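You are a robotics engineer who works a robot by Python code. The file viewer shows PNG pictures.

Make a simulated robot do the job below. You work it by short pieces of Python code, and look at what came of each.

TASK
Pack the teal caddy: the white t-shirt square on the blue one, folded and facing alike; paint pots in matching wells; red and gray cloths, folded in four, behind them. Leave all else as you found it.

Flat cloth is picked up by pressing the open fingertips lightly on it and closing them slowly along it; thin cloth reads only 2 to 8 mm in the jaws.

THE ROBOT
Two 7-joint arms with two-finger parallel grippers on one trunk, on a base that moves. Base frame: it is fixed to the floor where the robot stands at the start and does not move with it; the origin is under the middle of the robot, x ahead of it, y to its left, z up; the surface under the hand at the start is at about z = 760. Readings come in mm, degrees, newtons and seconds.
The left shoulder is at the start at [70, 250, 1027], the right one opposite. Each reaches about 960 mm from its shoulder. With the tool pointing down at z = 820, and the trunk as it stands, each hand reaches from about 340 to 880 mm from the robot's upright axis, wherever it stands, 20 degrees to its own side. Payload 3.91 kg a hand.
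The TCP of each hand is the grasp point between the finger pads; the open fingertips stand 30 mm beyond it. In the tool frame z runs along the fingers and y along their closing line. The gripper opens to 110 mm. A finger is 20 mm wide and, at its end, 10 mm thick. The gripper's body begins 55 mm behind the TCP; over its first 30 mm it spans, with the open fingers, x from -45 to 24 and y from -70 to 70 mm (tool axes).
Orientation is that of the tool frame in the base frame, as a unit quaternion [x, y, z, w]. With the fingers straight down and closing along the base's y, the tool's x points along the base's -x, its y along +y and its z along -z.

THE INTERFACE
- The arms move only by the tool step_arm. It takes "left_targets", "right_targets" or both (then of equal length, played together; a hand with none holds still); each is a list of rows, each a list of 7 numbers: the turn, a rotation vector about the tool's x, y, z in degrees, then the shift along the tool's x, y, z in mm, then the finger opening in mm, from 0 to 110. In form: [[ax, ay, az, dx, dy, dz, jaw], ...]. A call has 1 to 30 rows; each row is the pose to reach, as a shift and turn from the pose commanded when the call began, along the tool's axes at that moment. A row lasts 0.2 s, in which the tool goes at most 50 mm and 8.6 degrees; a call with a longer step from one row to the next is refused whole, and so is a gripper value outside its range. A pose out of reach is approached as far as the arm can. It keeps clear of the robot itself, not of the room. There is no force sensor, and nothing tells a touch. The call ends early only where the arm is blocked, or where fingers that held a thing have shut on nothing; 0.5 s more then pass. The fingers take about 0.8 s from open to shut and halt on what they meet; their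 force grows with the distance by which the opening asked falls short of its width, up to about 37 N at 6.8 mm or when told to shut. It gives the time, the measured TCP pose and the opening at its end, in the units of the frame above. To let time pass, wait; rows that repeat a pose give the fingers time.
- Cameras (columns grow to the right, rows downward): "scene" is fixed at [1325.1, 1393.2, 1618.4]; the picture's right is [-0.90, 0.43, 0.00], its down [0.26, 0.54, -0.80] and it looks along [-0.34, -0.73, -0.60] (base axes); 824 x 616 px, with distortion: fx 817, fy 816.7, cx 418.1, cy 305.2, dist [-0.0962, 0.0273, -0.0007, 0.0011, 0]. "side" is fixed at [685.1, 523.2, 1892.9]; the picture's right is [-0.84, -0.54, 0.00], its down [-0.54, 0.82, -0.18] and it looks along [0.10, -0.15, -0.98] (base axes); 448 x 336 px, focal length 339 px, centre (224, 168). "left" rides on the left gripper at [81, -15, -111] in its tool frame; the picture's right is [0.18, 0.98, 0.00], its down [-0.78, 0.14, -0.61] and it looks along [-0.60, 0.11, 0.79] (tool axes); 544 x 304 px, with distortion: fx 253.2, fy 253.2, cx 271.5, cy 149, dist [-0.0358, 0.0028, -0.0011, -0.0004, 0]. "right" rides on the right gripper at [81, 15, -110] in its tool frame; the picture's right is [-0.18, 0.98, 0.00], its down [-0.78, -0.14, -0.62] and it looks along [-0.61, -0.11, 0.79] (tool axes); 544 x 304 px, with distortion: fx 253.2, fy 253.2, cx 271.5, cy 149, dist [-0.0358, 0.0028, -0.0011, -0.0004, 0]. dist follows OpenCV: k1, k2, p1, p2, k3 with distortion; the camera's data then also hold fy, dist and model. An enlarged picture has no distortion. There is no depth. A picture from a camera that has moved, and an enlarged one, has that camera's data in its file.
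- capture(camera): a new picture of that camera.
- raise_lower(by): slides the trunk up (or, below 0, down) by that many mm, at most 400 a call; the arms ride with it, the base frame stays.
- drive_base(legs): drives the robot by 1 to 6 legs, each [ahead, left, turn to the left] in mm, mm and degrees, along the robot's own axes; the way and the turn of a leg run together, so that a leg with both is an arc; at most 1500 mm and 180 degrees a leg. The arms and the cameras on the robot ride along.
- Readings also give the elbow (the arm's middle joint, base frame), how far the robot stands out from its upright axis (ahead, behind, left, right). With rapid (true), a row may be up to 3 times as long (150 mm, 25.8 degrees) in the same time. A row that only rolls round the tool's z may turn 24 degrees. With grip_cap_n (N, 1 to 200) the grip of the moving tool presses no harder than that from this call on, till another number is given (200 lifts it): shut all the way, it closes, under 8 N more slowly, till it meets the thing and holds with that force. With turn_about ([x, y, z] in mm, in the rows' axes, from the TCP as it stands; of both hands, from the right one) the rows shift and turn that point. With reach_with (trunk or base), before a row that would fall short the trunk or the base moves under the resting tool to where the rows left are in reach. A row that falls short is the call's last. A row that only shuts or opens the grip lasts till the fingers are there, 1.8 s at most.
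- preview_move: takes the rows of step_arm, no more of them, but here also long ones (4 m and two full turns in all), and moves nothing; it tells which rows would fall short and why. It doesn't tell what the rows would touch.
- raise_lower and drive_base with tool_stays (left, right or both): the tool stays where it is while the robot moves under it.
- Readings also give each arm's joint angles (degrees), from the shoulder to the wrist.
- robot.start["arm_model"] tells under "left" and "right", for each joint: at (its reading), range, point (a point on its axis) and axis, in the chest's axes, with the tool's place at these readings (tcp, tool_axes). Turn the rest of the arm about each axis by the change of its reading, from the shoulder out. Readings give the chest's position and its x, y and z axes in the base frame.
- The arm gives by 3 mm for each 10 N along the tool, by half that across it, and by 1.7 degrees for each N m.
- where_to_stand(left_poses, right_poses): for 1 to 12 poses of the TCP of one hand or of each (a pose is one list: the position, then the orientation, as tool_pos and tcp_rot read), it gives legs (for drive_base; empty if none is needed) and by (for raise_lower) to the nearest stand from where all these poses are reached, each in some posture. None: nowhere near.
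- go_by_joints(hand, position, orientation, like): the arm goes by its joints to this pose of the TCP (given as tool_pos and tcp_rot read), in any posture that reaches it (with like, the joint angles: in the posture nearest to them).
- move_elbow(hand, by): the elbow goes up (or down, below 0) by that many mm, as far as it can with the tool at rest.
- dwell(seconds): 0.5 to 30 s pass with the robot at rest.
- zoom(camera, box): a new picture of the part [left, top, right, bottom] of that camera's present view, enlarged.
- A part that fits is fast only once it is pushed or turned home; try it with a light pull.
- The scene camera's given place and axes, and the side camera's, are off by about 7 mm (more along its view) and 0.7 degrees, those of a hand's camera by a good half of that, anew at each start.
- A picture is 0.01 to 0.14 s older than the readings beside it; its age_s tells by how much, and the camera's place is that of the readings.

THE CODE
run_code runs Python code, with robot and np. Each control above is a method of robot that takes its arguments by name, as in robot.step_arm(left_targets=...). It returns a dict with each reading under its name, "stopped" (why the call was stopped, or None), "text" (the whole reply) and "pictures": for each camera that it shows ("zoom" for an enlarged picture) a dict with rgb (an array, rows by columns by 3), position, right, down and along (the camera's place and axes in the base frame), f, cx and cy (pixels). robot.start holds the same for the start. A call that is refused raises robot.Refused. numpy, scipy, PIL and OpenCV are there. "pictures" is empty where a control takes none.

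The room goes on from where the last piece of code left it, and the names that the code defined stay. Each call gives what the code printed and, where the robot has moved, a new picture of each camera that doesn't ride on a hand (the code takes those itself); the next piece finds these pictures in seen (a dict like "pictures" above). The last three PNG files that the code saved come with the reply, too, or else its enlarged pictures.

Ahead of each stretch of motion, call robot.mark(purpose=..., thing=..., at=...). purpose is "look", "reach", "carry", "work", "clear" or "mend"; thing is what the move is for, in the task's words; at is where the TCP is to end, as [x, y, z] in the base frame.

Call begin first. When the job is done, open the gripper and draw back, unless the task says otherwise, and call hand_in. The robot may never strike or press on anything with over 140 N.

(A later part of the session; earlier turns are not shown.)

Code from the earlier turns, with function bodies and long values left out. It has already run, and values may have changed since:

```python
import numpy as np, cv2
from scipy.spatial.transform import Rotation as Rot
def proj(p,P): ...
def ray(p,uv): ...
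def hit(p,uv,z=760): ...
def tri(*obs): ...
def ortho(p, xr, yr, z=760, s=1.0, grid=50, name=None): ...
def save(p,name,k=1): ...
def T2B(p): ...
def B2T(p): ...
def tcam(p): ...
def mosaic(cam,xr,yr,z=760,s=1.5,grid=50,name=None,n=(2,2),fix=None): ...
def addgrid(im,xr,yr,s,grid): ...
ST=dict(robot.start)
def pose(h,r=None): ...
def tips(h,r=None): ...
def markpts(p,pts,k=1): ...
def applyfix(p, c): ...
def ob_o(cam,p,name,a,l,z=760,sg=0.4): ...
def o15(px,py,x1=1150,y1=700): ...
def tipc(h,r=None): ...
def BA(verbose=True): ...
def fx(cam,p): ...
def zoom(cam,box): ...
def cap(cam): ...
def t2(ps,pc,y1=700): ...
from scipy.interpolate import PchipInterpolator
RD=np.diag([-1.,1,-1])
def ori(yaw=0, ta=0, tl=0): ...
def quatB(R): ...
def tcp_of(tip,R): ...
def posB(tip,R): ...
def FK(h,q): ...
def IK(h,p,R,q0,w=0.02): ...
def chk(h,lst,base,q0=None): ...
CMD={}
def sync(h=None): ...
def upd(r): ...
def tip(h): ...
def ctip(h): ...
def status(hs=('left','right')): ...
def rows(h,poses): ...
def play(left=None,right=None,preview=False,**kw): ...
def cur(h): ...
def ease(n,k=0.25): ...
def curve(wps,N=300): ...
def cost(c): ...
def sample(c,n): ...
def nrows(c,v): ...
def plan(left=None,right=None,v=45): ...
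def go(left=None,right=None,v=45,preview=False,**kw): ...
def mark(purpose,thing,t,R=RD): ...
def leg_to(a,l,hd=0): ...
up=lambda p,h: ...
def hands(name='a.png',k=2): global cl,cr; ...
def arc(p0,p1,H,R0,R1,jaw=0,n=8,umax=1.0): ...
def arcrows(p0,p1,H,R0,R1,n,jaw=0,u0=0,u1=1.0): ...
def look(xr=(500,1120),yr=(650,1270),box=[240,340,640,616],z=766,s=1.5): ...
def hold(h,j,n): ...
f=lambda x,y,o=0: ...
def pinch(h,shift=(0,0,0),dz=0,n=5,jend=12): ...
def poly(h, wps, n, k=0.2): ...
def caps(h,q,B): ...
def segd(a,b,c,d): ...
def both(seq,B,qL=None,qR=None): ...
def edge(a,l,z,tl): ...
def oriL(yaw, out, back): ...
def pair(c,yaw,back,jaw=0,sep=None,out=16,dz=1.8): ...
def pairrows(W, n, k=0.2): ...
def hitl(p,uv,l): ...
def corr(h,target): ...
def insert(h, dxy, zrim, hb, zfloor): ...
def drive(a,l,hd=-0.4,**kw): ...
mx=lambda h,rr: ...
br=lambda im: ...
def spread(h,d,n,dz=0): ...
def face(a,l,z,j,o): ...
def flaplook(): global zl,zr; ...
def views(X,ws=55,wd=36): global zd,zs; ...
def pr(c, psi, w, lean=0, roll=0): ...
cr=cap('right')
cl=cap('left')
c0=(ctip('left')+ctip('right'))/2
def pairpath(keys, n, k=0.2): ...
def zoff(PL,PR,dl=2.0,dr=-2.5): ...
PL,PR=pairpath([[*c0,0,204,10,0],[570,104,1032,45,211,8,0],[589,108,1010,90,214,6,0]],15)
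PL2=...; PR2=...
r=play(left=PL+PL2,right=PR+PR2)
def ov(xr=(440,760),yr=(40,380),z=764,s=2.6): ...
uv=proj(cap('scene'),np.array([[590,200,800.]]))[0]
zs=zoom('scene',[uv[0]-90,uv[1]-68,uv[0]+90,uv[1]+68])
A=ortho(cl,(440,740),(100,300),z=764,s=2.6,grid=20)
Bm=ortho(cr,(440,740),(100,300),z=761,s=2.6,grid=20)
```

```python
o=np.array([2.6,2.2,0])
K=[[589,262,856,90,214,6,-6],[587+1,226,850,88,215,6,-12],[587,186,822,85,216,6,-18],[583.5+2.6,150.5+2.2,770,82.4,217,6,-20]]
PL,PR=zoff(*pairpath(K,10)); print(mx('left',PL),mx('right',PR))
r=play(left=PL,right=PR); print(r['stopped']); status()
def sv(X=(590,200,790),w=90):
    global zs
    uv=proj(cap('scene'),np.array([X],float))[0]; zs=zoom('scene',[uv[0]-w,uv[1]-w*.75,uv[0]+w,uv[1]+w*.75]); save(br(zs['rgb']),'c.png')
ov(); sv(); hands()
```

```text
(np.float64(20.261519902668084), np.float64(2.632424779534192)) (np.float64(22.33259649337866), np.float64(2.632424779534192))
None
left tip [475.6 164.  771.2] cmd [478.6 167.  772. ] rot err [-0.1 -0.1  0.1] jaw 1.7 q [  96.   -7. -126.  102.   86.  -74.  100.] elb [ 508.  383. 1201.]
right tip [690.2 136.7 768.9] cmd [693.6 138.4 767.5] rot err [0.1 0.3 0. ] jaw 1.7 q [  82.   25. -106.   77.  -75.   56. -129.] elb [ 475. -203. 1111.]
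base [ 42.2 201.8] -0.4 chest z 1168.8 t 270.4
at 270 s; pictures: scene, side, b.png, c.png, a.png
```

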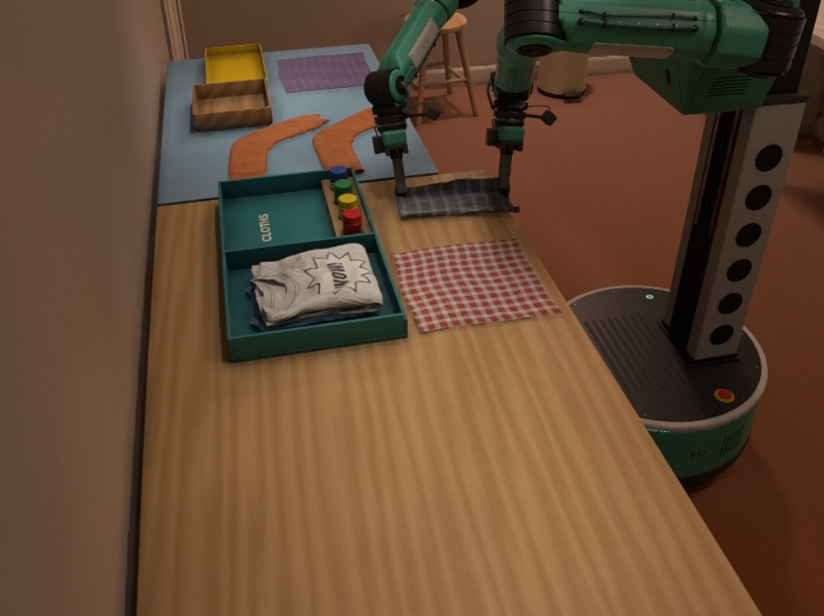

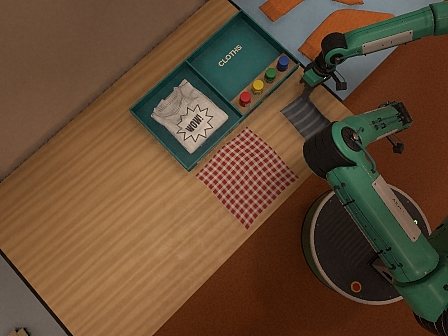

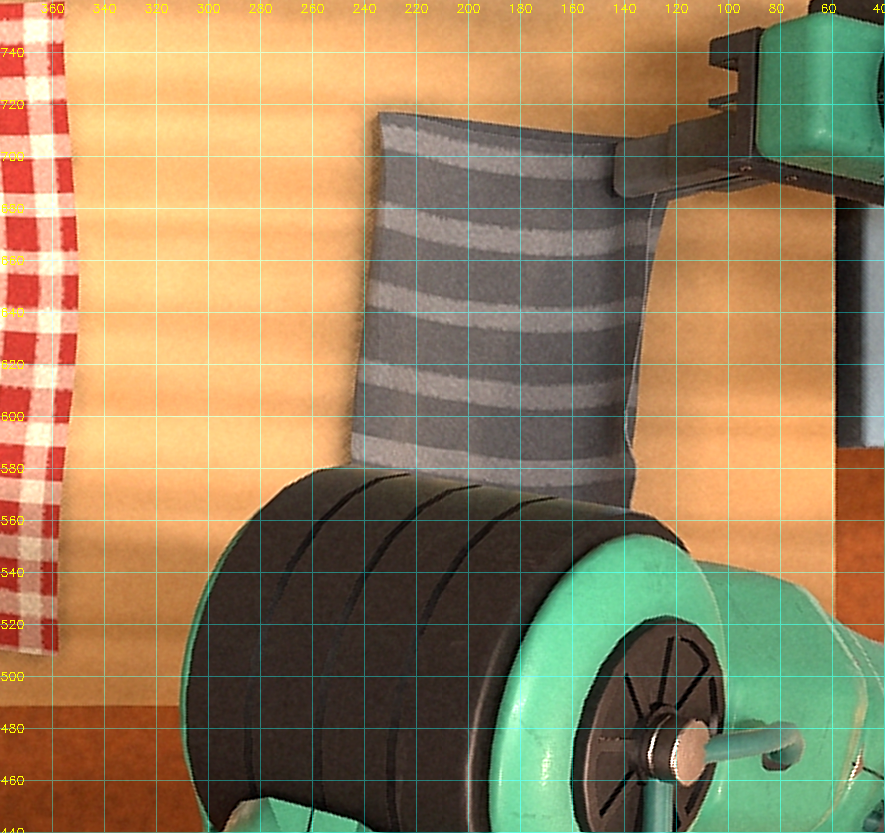

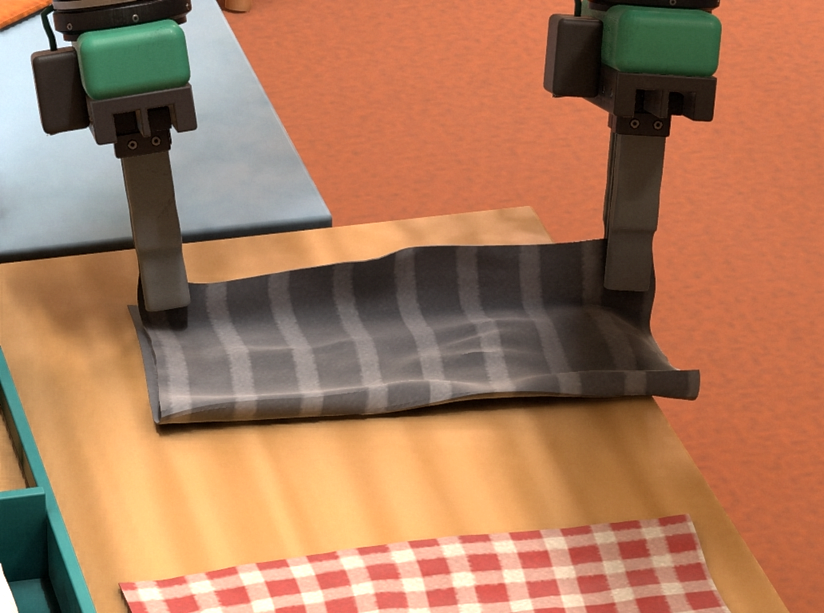

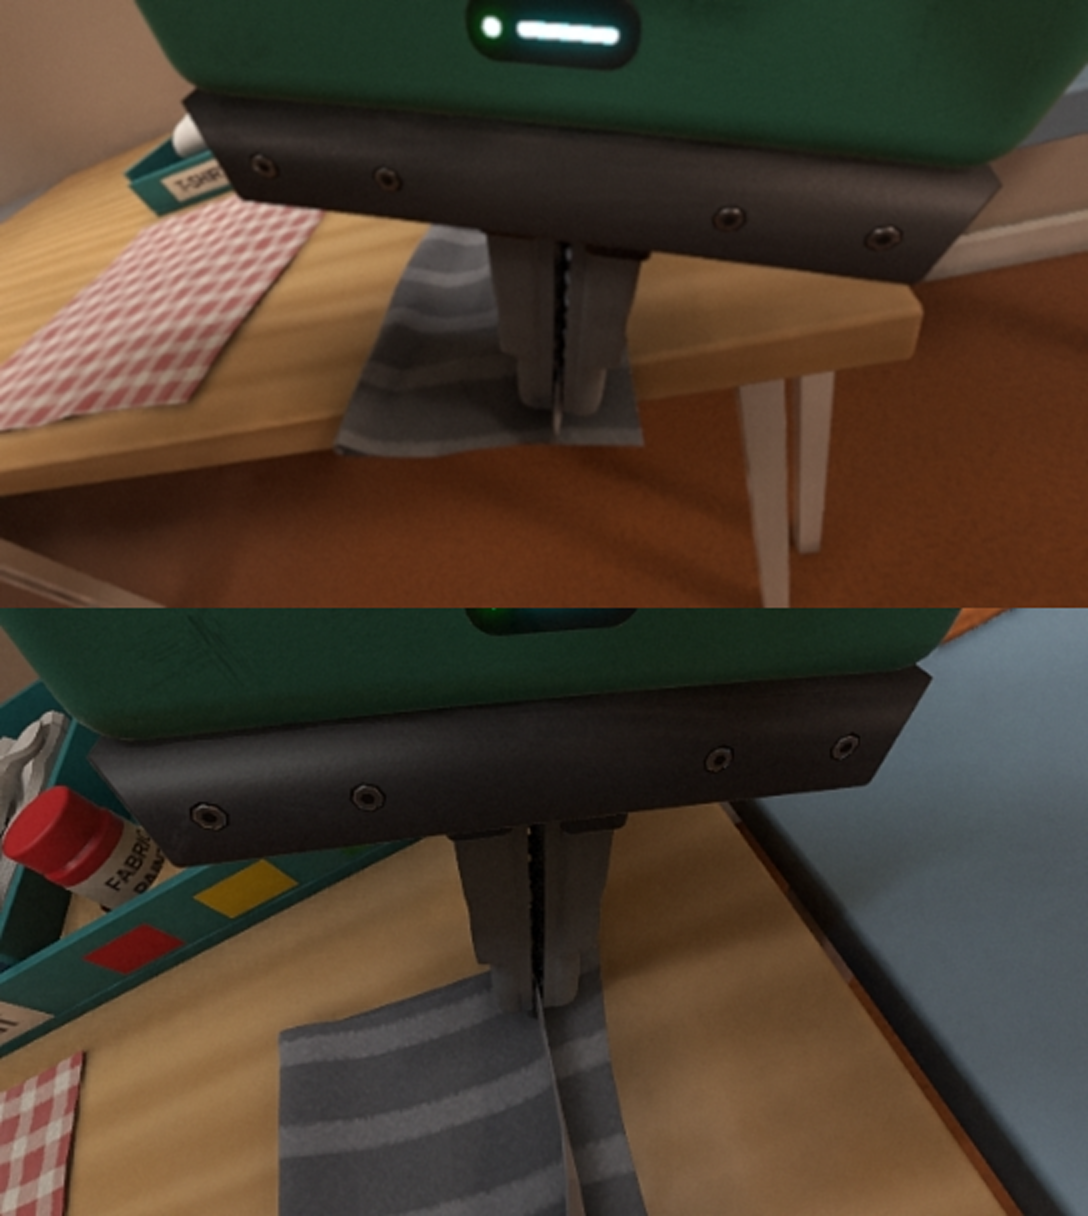

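```python
cF=np.array([586.1,152.7,770]); fw=Rot.from_euler('z',82.4,degrees=True).apply([1,0,0])
def withj(P,js): return [(t,R,j) for (t,R,_),j in zip(P,js)]
def prs(lst,dl=2.0,dr=-2.5):
    PL=[];PR=[]
    for c,psi,w,lean,roll,j in lst:
        (a,Ra),(b,Rb)=pr(c,psi,w,lean,roll); PL.append((a+[0,0,dl],Ra,j)); PR.append((b+[0,0,dr],Rb,j))
    return PL,PR
seq=[(cF,82.4,217,6,-20,12),(cF-fw*7+[0,0,3],82.4,217,6,-14,24),(cF-fw*17+[0,0,4],82.4,217,6,-8,34),(cF-fw*28+[0,0,4],82.4,217,6,-4,34),(cF-fw*39+[0,0,4],82.4,217,6,-2,34),(cF-fw*47+[0,0,10],82.4,217,6,0,34),(cF-fw*50+[0,0,28],82.4,217,6,0,34)]
PL,PR=prs(seq); mark('clear','gray cloth',PR[-1][0],PR[-1][1])
r=play(left=PL,right=PR); print(r['stopped']); status()
ov(); sv(); hands()
```

```text
None
left tip [468.3 115.5 799.4] cmd [471.9 117.5 800. ] rot err [ 0. -0. -0.] jaw 33.7 q [  96.    0. -119.  107.   80.  -62.  102.] elb [ 513.  433. 1204.]
right tip [684.1  87.1 797.2] cmd [687.   88.8 795.5] rot err [-0.  -0.2 -0. ] jaw 33.7 q [  90.   22. -114.   78.  -79.   70. -120.] elb [ 488. -182. 1162.]
base [ 42.2 201.8] -0.4 chest z 1169.0 t 272.5
at 273 s; pictures: scene, side, b.png, c.png, a.png
```

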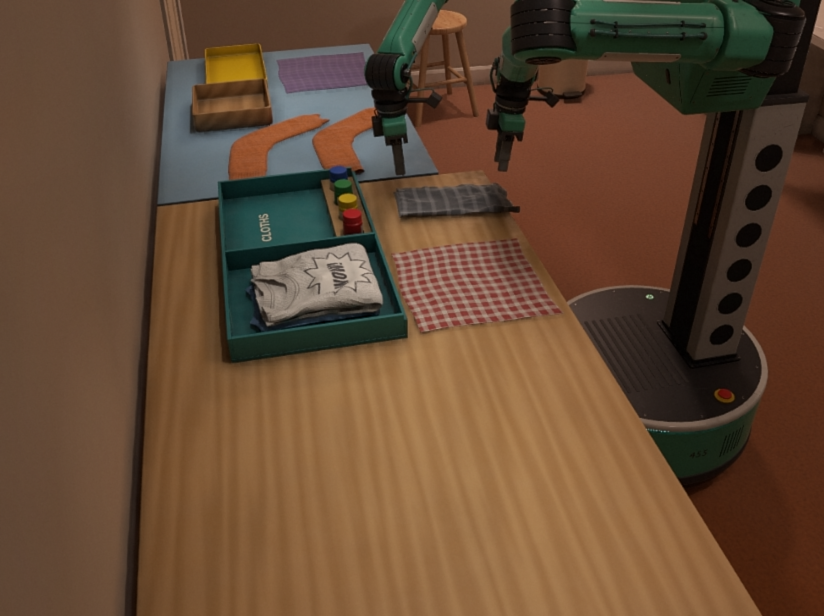

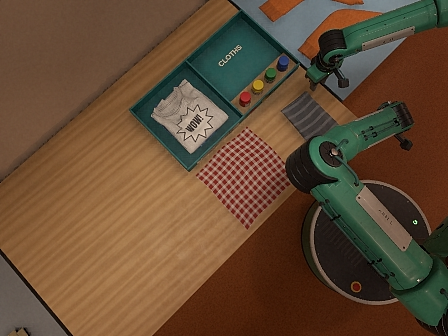

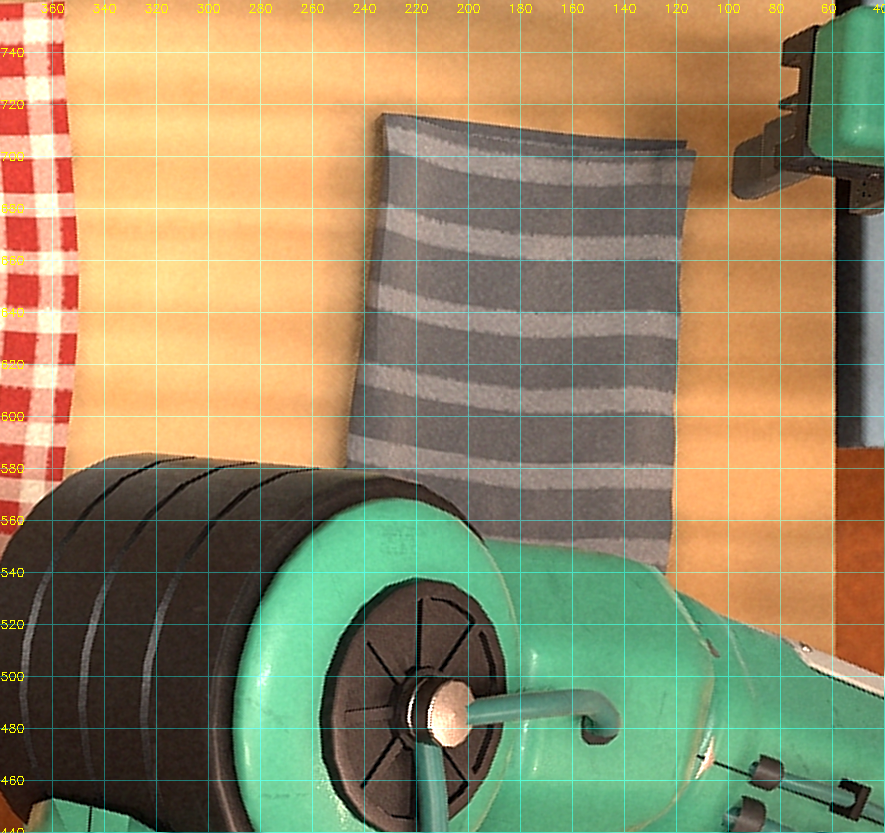

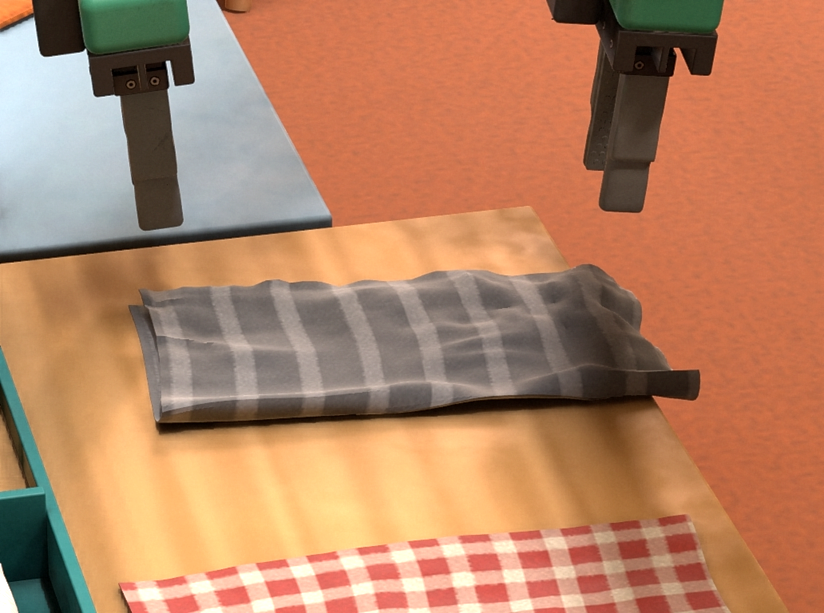

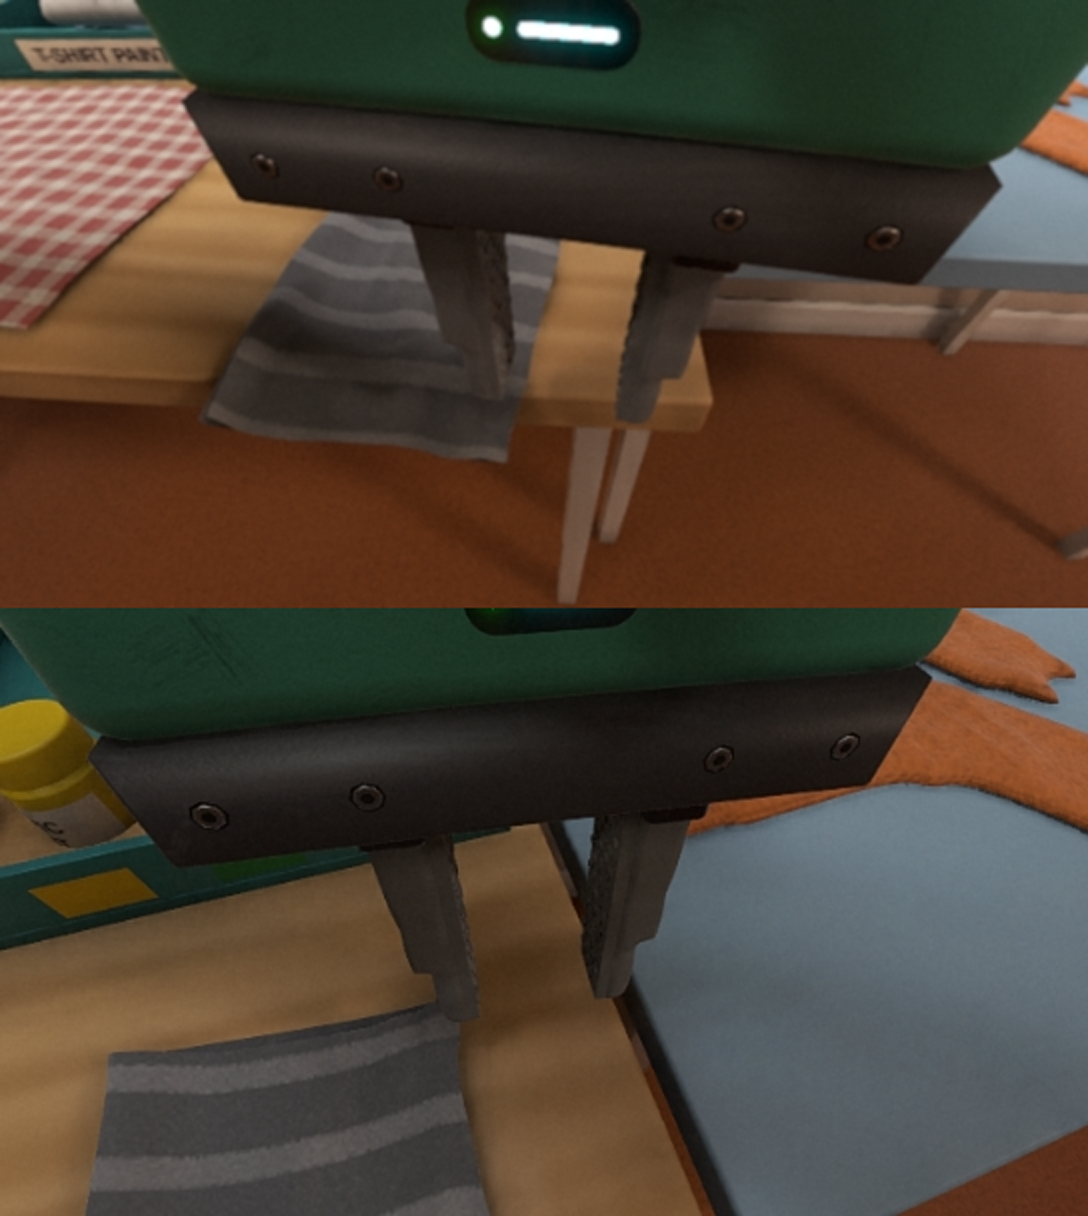

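```python
zl=zoom('left',[270,55,460,205]); save(br(zl['rgb']),'a.png',2)
sv((480,200,760),40)
```

```text
at 273 s; pictures: a.png, c.png
```

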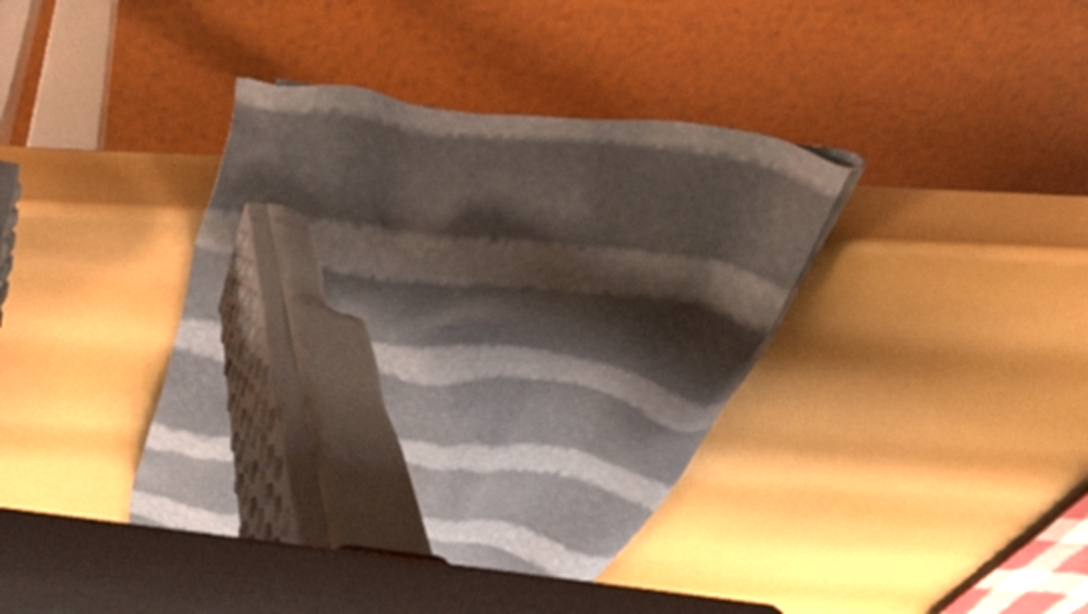

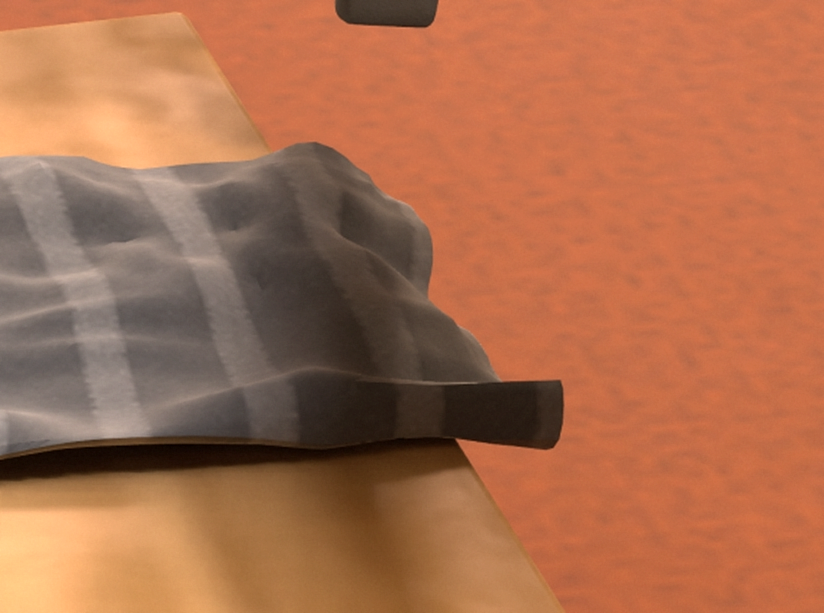

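```python
print('fold corner',tri((zl,np.array((862,160))/2),(zs,(560,415))))
print('fold corner top',tri((zl,np.array((852,165))/2),(zs,(560,381))))
for u in ((395,200),(418,213),(430,235)): print('open corner',u,tri((zl,np.array((237,78))/2),(zs,u)))
for u in ((465,330),(490,370)):
  for v in ((500,115),(620,119),(720,128)): print('mid',u,v,tri((zl,np.array(v)/2),(zs,u)))
print('table edge by left cam',hit(zl,np.array((100,205))/2,764).round(1),hit(zl,np.array((1000,255))/2,764).round(1))
print('table edge by scene',hit(zs,(230,90),762).round(1),hit(zs,(520,545),762).round(1))
```

```text
fold corner (array([466.2, 250.6, 762.9]), [array([-1.2,  1.2]), array([2.6, 0.7])])
fold corner top (array([464.7, 245.4, 767.7]), [array([-1.5,  1.5]), array([3.1, 0.8])])
open corner (395, 200) (array([463.1, 132.9, 749.6]), [array([-0.5,  0.8]), array([1.4, 0.7])])
open corner (418, 213) (array([460.9, 134.3, 748.4]), [array([ 3.6, -5.7]), array([-10.3,  -5.3])])
open corner (430, 235) (array([460.5, 135.7, 744.9]), [array([  6.8, -10.7]), array([-19.5, -10.1])])
mid (465, 330) (500, 115) (array([466.6, 186.6, 748.4]), [array([ 2.5, -3.4]), array([-6.9, -2.7])])
mid (465, 330) (620, 119) (array([467.5, 204.6, 756.3]), [array([-7.3,  9.1]), array([18.5,  6.2])])
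mid (465, 330) (720, 128) (array([468.5, 218.8, 763.1]), [array([-15.7,  18.3]), array([37.5, 11. ])])
mid (490, 370) (500, 115) (array([465.8, 190.4, 742.5]), [array([  9., -12.]), array([-24.7,  -9.7])])
mid (490, 370) (620, 119) (array([466.8, 208.8, 750.4]), [array([-0.4,  0.5]), array([1.1, 0.4])])
mid (490, 370) (720, 128) (array([467.9, 223.5, 757.3]), [array([-8.4,  9.8]), array([20.4,  6. ])])
table edge by left cam [483.7 107.7 764. ] [484.6 288.8 764. ]
table edge by scene [490.7  98.4 762. ] [490.3 295.8 762. ]
at 273 s; pictures: none, as the robot has not moved
```

```python
c0=(ctip('left')+ctip('right'))/2
mark('reach','gray cloth',np.array([484,154,765.]),pr([484,193,765],0,78,20,-50)[1][1])
PL,PR=pairpath([[*c0,82.4,217,6,0],[552,150,822,42,190,13,-6],[520,193,830,0,130,20,-16]],15)
js=np.linspace(34,66,15); PL=withj(PL,js); PR=withj(PR,js); print(mx('left',PL),mx('right',PR))
both([((PL[i][0],PL[i][1]),(PR[i][0],PR[i][1])) for i in (0,4,7,10,14)],np.array([42,202,1169,-0.4]))
r=play(left=PL,right=PR); print(r['stopped'])
if not r['stopped']:
    o={h:ctip(h)-tip(h) for h in CMD}
    r=upd(robot.raise_lower(by=-205,tool_stays='both')); print(r['stopped']); status()
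```

```text
(np.float64(18.49578124479018), np.float64(7.040952809610054)) (np.float64(18.995684686563845), np.float64(6.619404291840968))
[472. 123. 799.] [  90.    5. -114.  107.   76.  -68.   97.] 0.0 [  86.   22. -108.   75.  -82.   73. -119.] 0.0 clear 91 (4, 5)
[477. 186. 815.] [  90.   16. -113.  117.   68.  -70.   75.] 0.0 [  85.   30. -104.   85.  -82.   71.  -96.] 0.0 clear 99 (4, 5)
[491. 226. 823.] [  88.   25. -112.  122.   61.  -69.   53.] 0.0 [  83.   38. -101.   98.  -87.   65.  -72.] 0.0 clear 105 (4, 5)
[508. 250. 828.] [  86.   33. -110.  124.   57.  -63.   29.] 0.0 [  79.   43.  -98.  112. -100.   59.  -42.] 0.0 clear 92 (4, 5)
[520. 258. 830.] [  84.   39. -108.  124.   56.  -55.    3.] 0.0 [  71.   43.  -94.  124. -124.   63.   -7.] 0.0 clear 76 (4, 5)
None
None
left tip [516.5 255.3 830. ] cmd [520. 258. 830.] rot err [-0.  -0.   0.1] jaw 65.6 q [ 125.   37. -117.  129.   93.  -49.   -2.] elb [ 392.  676. 1149.]
right tip [516.9 125.7 831.2] cmd [520. 128. 830.] rot err [ 0.1 -0.3 -0.2] jaw 65.6 q [ 113.   43. -103.  130.  -91.   60.   -5.] elb [ 391. -311. 1080.]
base [ 42.2 201.8] -0.4 chest z 965.8 t 280.3
at 280 s; pictures: scene, side
```

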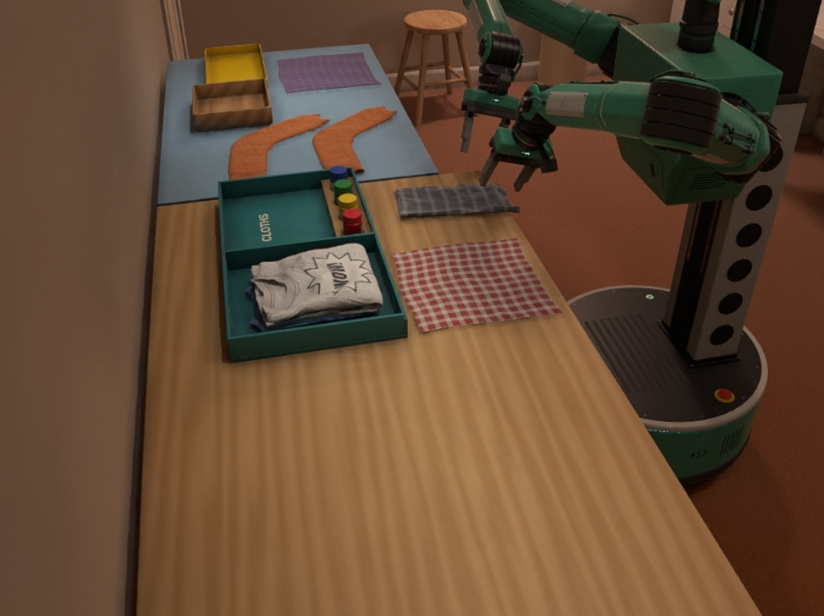

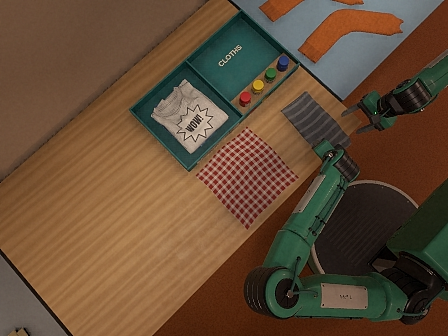

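```python
r=drive(-35,194,-0.4); print(r['stopped'])
OF={h:ctip(h)-tip(h) for h in CMD}; print(OF)
ROLL=-50; nF=np.array([np.cos(np.radians(-ROLL)),0,np.sin(np.radians(-ROLL))])
RF={'left':pr([0,0,0],0,78,20,ROLL)[0][1],'right':pr([0,0,0],0,78,20,ROLL)[1][1]}
def front(h,a,l,z,j,jc=None): return (np.array([a,l,z],float)+nF*j/2+OF[h],RF[h],j if jc is None else jc)
Lw=[front('left',450,236,737,66)]; Rw=[front('right',450,150,733,66)]
P=plan(left=Lw,right=Rw,v=40); n=len(P['left'])
B0=np.array([-35,194,966,-0.4])
both([((P['left'][i][0],P['left'][i][1]),(P['right'][i][0],P['right'][i][1])) for i in (0,n//2,-1)]+[(front('left',481,232,735,66)[:2],front('right',479,154,730,66)[:2]),(front('left',486,232,768,4)[:2],front('right',483,154,764,4)[:2])],B0)
r=play(**P); print(r['stopped']); status(); hands(); sv((480,200,760),50)
```

```text
None
{'left': array([ 3.50364921,  2.71175698, -0.01391378]), 'right': array([ 3.05967649,  2.25562494, -1.15724491])}
[446. 249. 823.] [ 117.   39. -111.  129.   85.  -54.   -0.] 0.0 [ 109.   42. -102.  129.  -97.   61.   -3.] 0.0 clear 73 (4, 5)
[465. 242. 782.] [ 102.   39. -108.  136.   44.  -64.   15.] 0.0 [  96.   39. -102.  136. -136.   67.   11.] 0.0 clear 51 (4, 5)
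[475. 239. 762.] [  92.   38. -107.  137.   25.  -71.   16.] 0.0 [  88.   37. -104.  136. -155.   72.   14.] 0.0 clear 36 (4, 5)
[506. 235. 760.] [  89.   39. -104.  132.   27.  -68.   12.] 0.0 [  87.   37. -102.  132. -154.   69.   11.] 0.0 clear 40 (4, 5)
[491. 235. 770.] [  88.   39. -101.  135.   27.  -71.   11.] 0.0 [  87.   37. -101.  134. -153.   72.   11.] 0.0 clear 32 (4, 5)
None
left tip [470.7 236.2 762.3] cmd [474.7 238.7 762.3] rot err [ 0.  -0.   0.1] jaw 65.6 q [ 109.   31. -124.  139.   24.  -66.   34.] elb [ 375.  631. 1072.]
right tip [470.8 150.5 757.8] cmd [474.3 152.3 757.1] rot err [-0.1 -0.   0. ] jaw 65.6 q [  97.   35. -113.  138. -156.   70.   22.] elb [ 368. -274. 1003.]
base [-40.7 198.1] -0.3 chest z 966.6 t 283.5
at 284 s; pictures: scene, side, a.png, c.png
```

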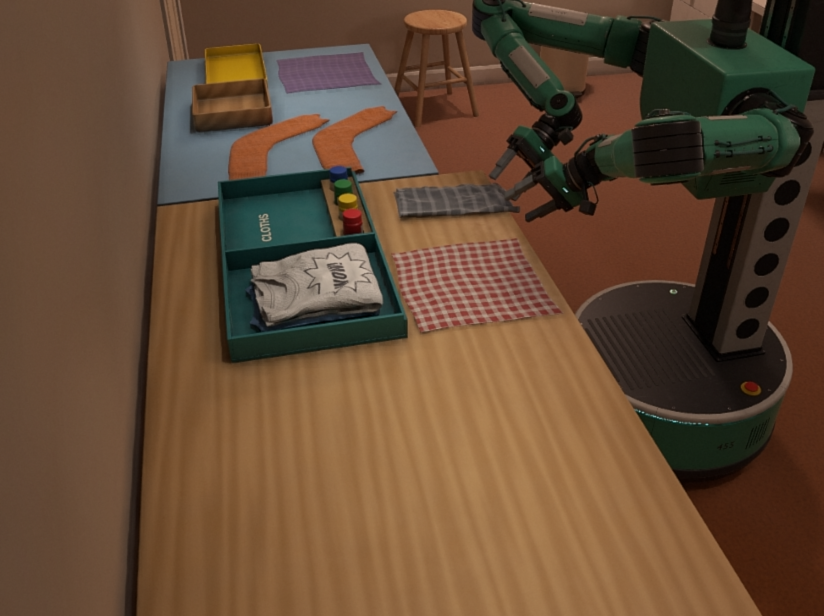

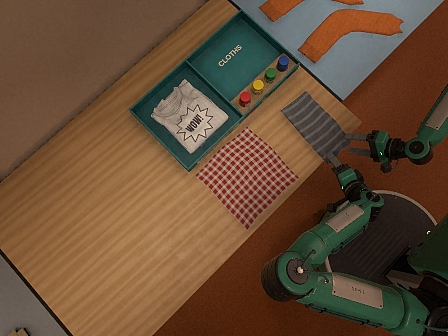

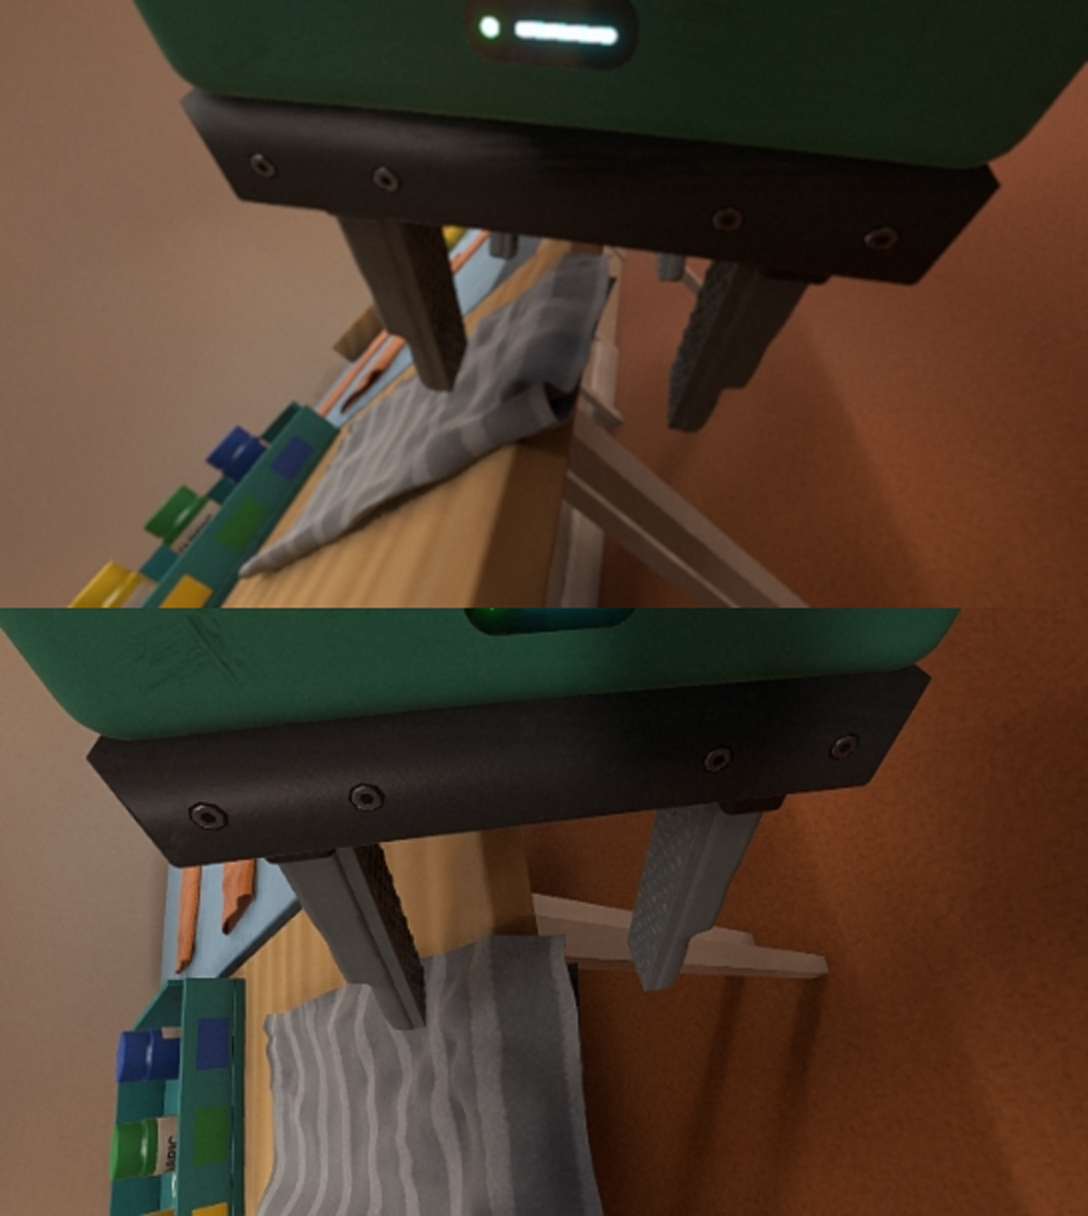

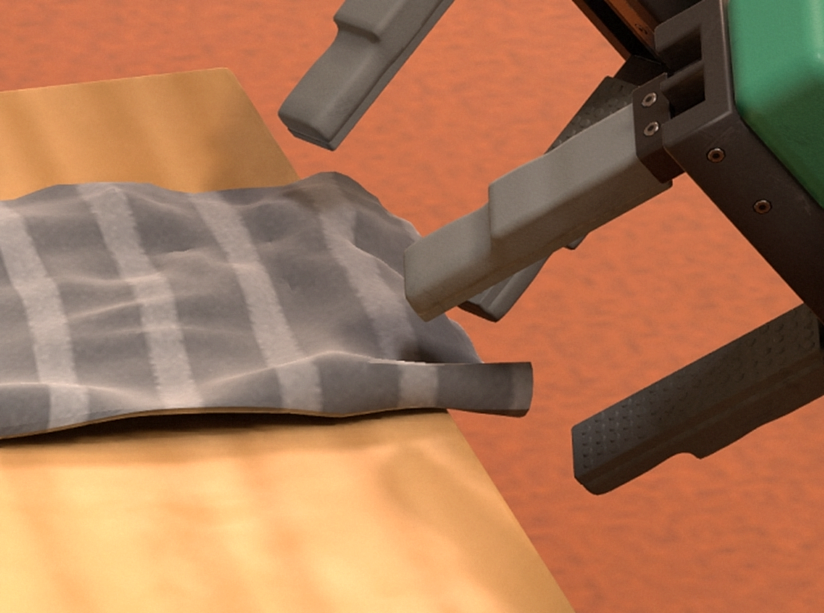

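```python
zl=zoom('left',[200,20,340,190]); zr=zoom('right',[200,0,340,170])
def dots(p,pts):
    im=br(p['rgb']).copy(); im=cv2.resize(im,None,fx=2,fy=2,interpolation=cv2.INTER_CUBIC)
    for X,c in pts:
        for u in proj(p,np.array(X,float)): cv2.circle(im,(int(u[0]*2),int(u[1]*2)),2,c,-1)
    return im
ls=np.arange(60,330,10)
pts=[([[488,l,762] for l in ls],(255,0,0)),([[488,l,737] for l in ls],(0,0,255)),([[463,133,750],[467,190,747],[467,209,750],[466,250,763]],(0,255,0))]
save(dots(zl,pts),'a.png'); save(dots(zr,pts),'b.png')
```

```text
at 284 s; pictures: a.png, b.png
```

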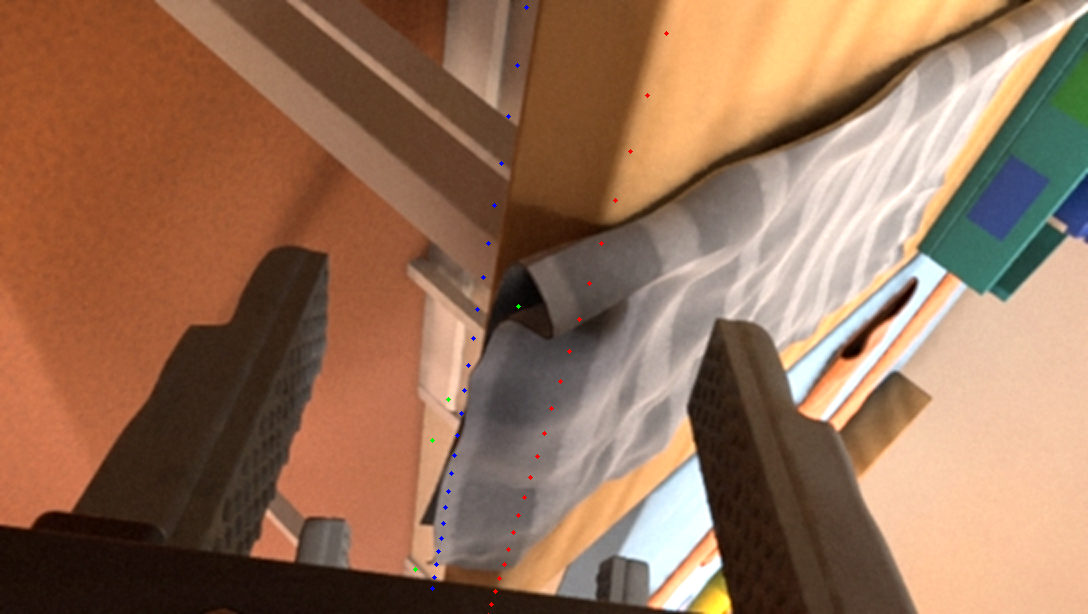

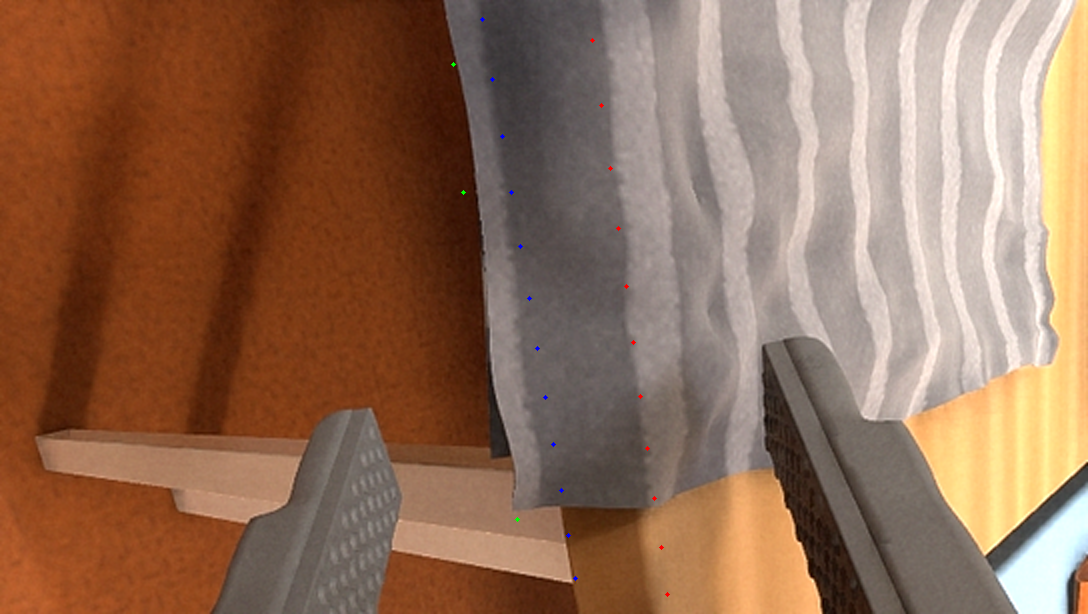

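```python
OF={h:ctip(h)-tip(h) for h in CMD}
mark('reach','gray cloth',np.array([485,157,766.]),RF['right'])
pl=[(457,235.5,736,66),(468,235,735,66),(477,234,736,64),(480,234,745,54),(481,234,756,40),(483,234,766,26),(486,234,768,14)]
pr_=[(457,152,732,66),(468,155,730,66),(476,157,731,65),(478,157,740,56),(479,157,752,42),(480,157,762,27),(482,157,764.5,14)]
PL=[front('left',*p) for p in pl]; PR=[front('right',*p) for p in pr_]
r=play(left=PL,right=PR); print(r['stopped']); status()
zl=zoom('left',[200,20,340,190]); zr=zoom('right',[200,0,340,170]); save(br(np.vstack([zl['rgb'],zr['rgb']])),'a.png',2); sv((480,200,770),45)
```

```text
None
left tip [491.  234.4 773.7] cmd [494.5 236.5 773.3] rot err [0.  0.1 0. ] jaw 13.4 q [ 111.   31. -124.  136.   27.  -62.   32.] elb [ 370.  633. 1084.]
right tip [486.2 156.8 770.5] cmd [489.9 158.8 769.2] rot err [ 0.1 -0.3 -0. ] jaw 13.6 q [ 100.   34. -112.  136. -153.   68.   22.] elb [ 369. -269. 1017.]
base [-40.7 198.1] -0.3 chest z 967.1 t 285.4
at 285 s; pictures: scene, side, a.png, c.png
```

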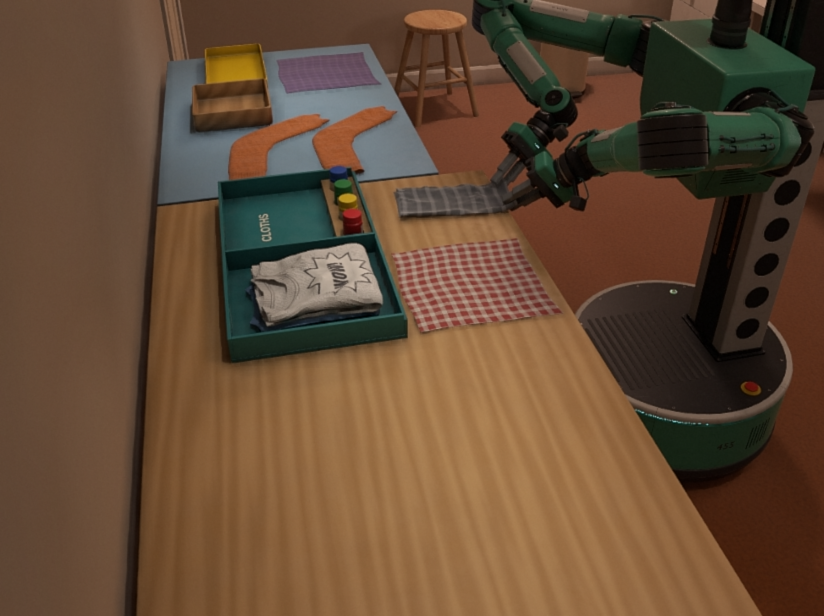

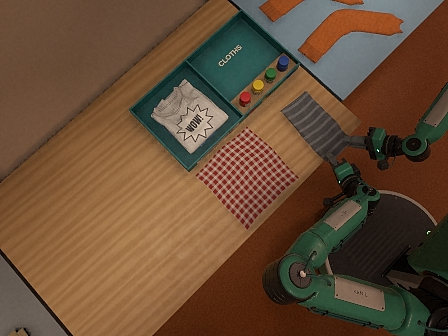

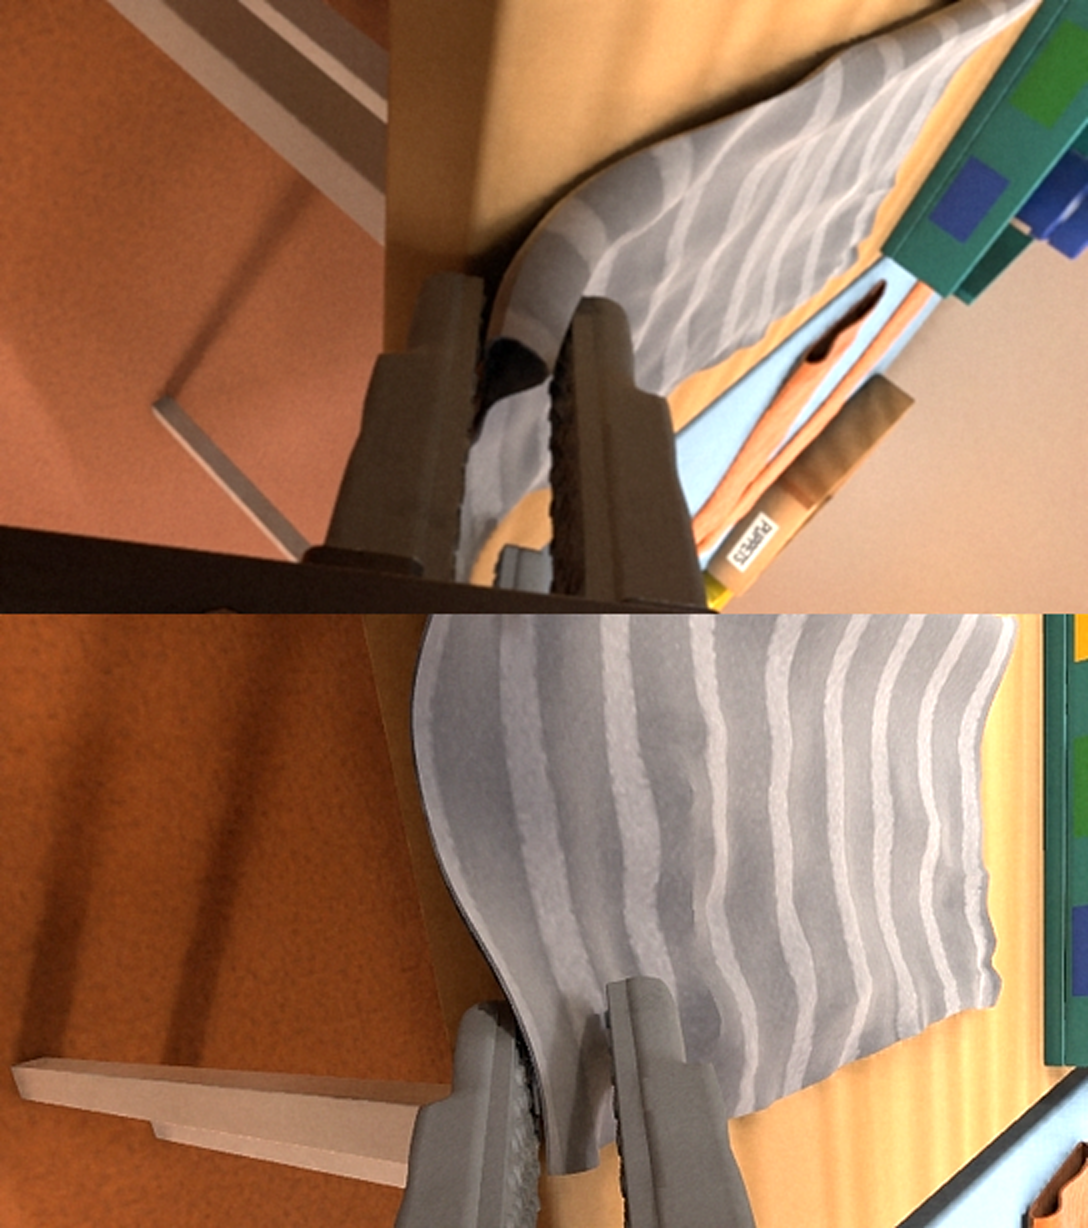

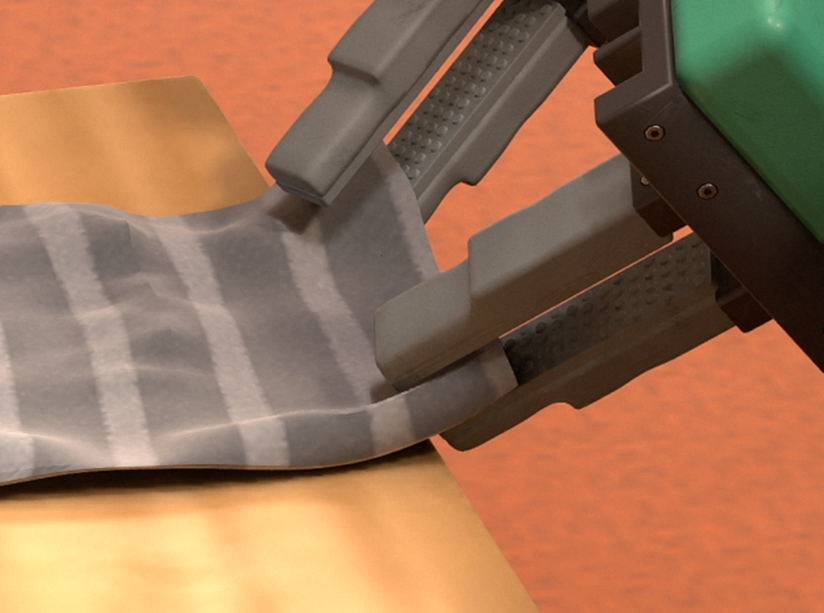

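```python
PL=[front('left',486.5,234,769,6,0)]*3; PR=[front('right',482.5,157,765.5,6,0)]*3
r=play(left=PL,right=PR); print(r['stopped'],ST['left_grip_width'],ST['right_grip_width'])
mark('carry','gray cloth',np.array([900,106,785.]),pr([0,0,0],0,78,20,0)[1][1])
dL=ctip('left')-ctip('right'); c0=(ctip('left')+ctip('right'))/2; print(dL,c0)
def pair2(keys,n,k=0.2):
    # keys: (ca,cl,cz,w,leanL,leanR,roll,skew); skew: left ahead along the fingers' plane
    K=np.array(keys,float); V=PchipInterpolator(np.linspace(0,1,len(K)),K)(np.clip(ease(n,k),0,1)); PL=[];PR=[]
    for v in V:
        Rr=ori(0,v[6])@RD.T; d=np.array([0,v[3]/2,0])+Rr@np.array([0,0,-v[7]/2])
        PL.append((v[:3]+d+[0,0,2.2],Rr@ori(-90,0,v[4]),0)); PR.append((v[:3]-d-[0,0,2.2],Rr@ori(-90,0,-v[5]),0))
    return PL,PR
Rr=ori(0,-50)@RD.T; print('skew now',-(Rr.T@(dL-[0,0,4.4])))
PL,PR=pair2([[*c0,77.5,20,20,-50,3.5],[505,c0[1],800,78,20,20,-42,3.5],[530,c0[1],850,78,20,20,-30,3.5]],7)
print(mx('left',PL),mx('right',PR))
r=play(left=PL,right=PR); print(r['stopped']); status()
zl=zoom('left',[180,0,400,190]); zr=zoom('right',[180,0,400,190]); save(br(np.vstack([zl['rgb'],zr['rgb']])),'a.png',2); sv((560,200,800),70)
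```

```text
None 2.2 2.0
[ 4.54602401 77.71267114  4.10772279] [490.14266922 197.66086864 769.2188677 ]
skew now [ -2.69823057 -77.71267114   3.6703286 ]
(np.float64(21.786719102811492), np.float64(4.250747331816448)) (np.float64(22.019570163519262), np.float64(4.250747331816448))
None
left tip [527.5 233.1 851.1] cmd [530.9 236.7 850.7] rot err [ 0.  -0.2 -0.2] jaw 2.2 q [ 128.   32. -122.  122.   80.  -43.    1.] elb [ 321.  637. 1172.]
right tip [526.3 156.5 850.8] cmd [529.1 158.7 849.3] rot err [-0.1 -0.1 -0.1] jaw 2.0 q [ 113.   36. -105.  121. -104.   57.   -3.] elb [ 343. -275. 1094.]
base [-40.7 198.1] -0.3 chest z 965.9 t 287.9
at 288 s; pictures: scene, side, a.png, c.png
```

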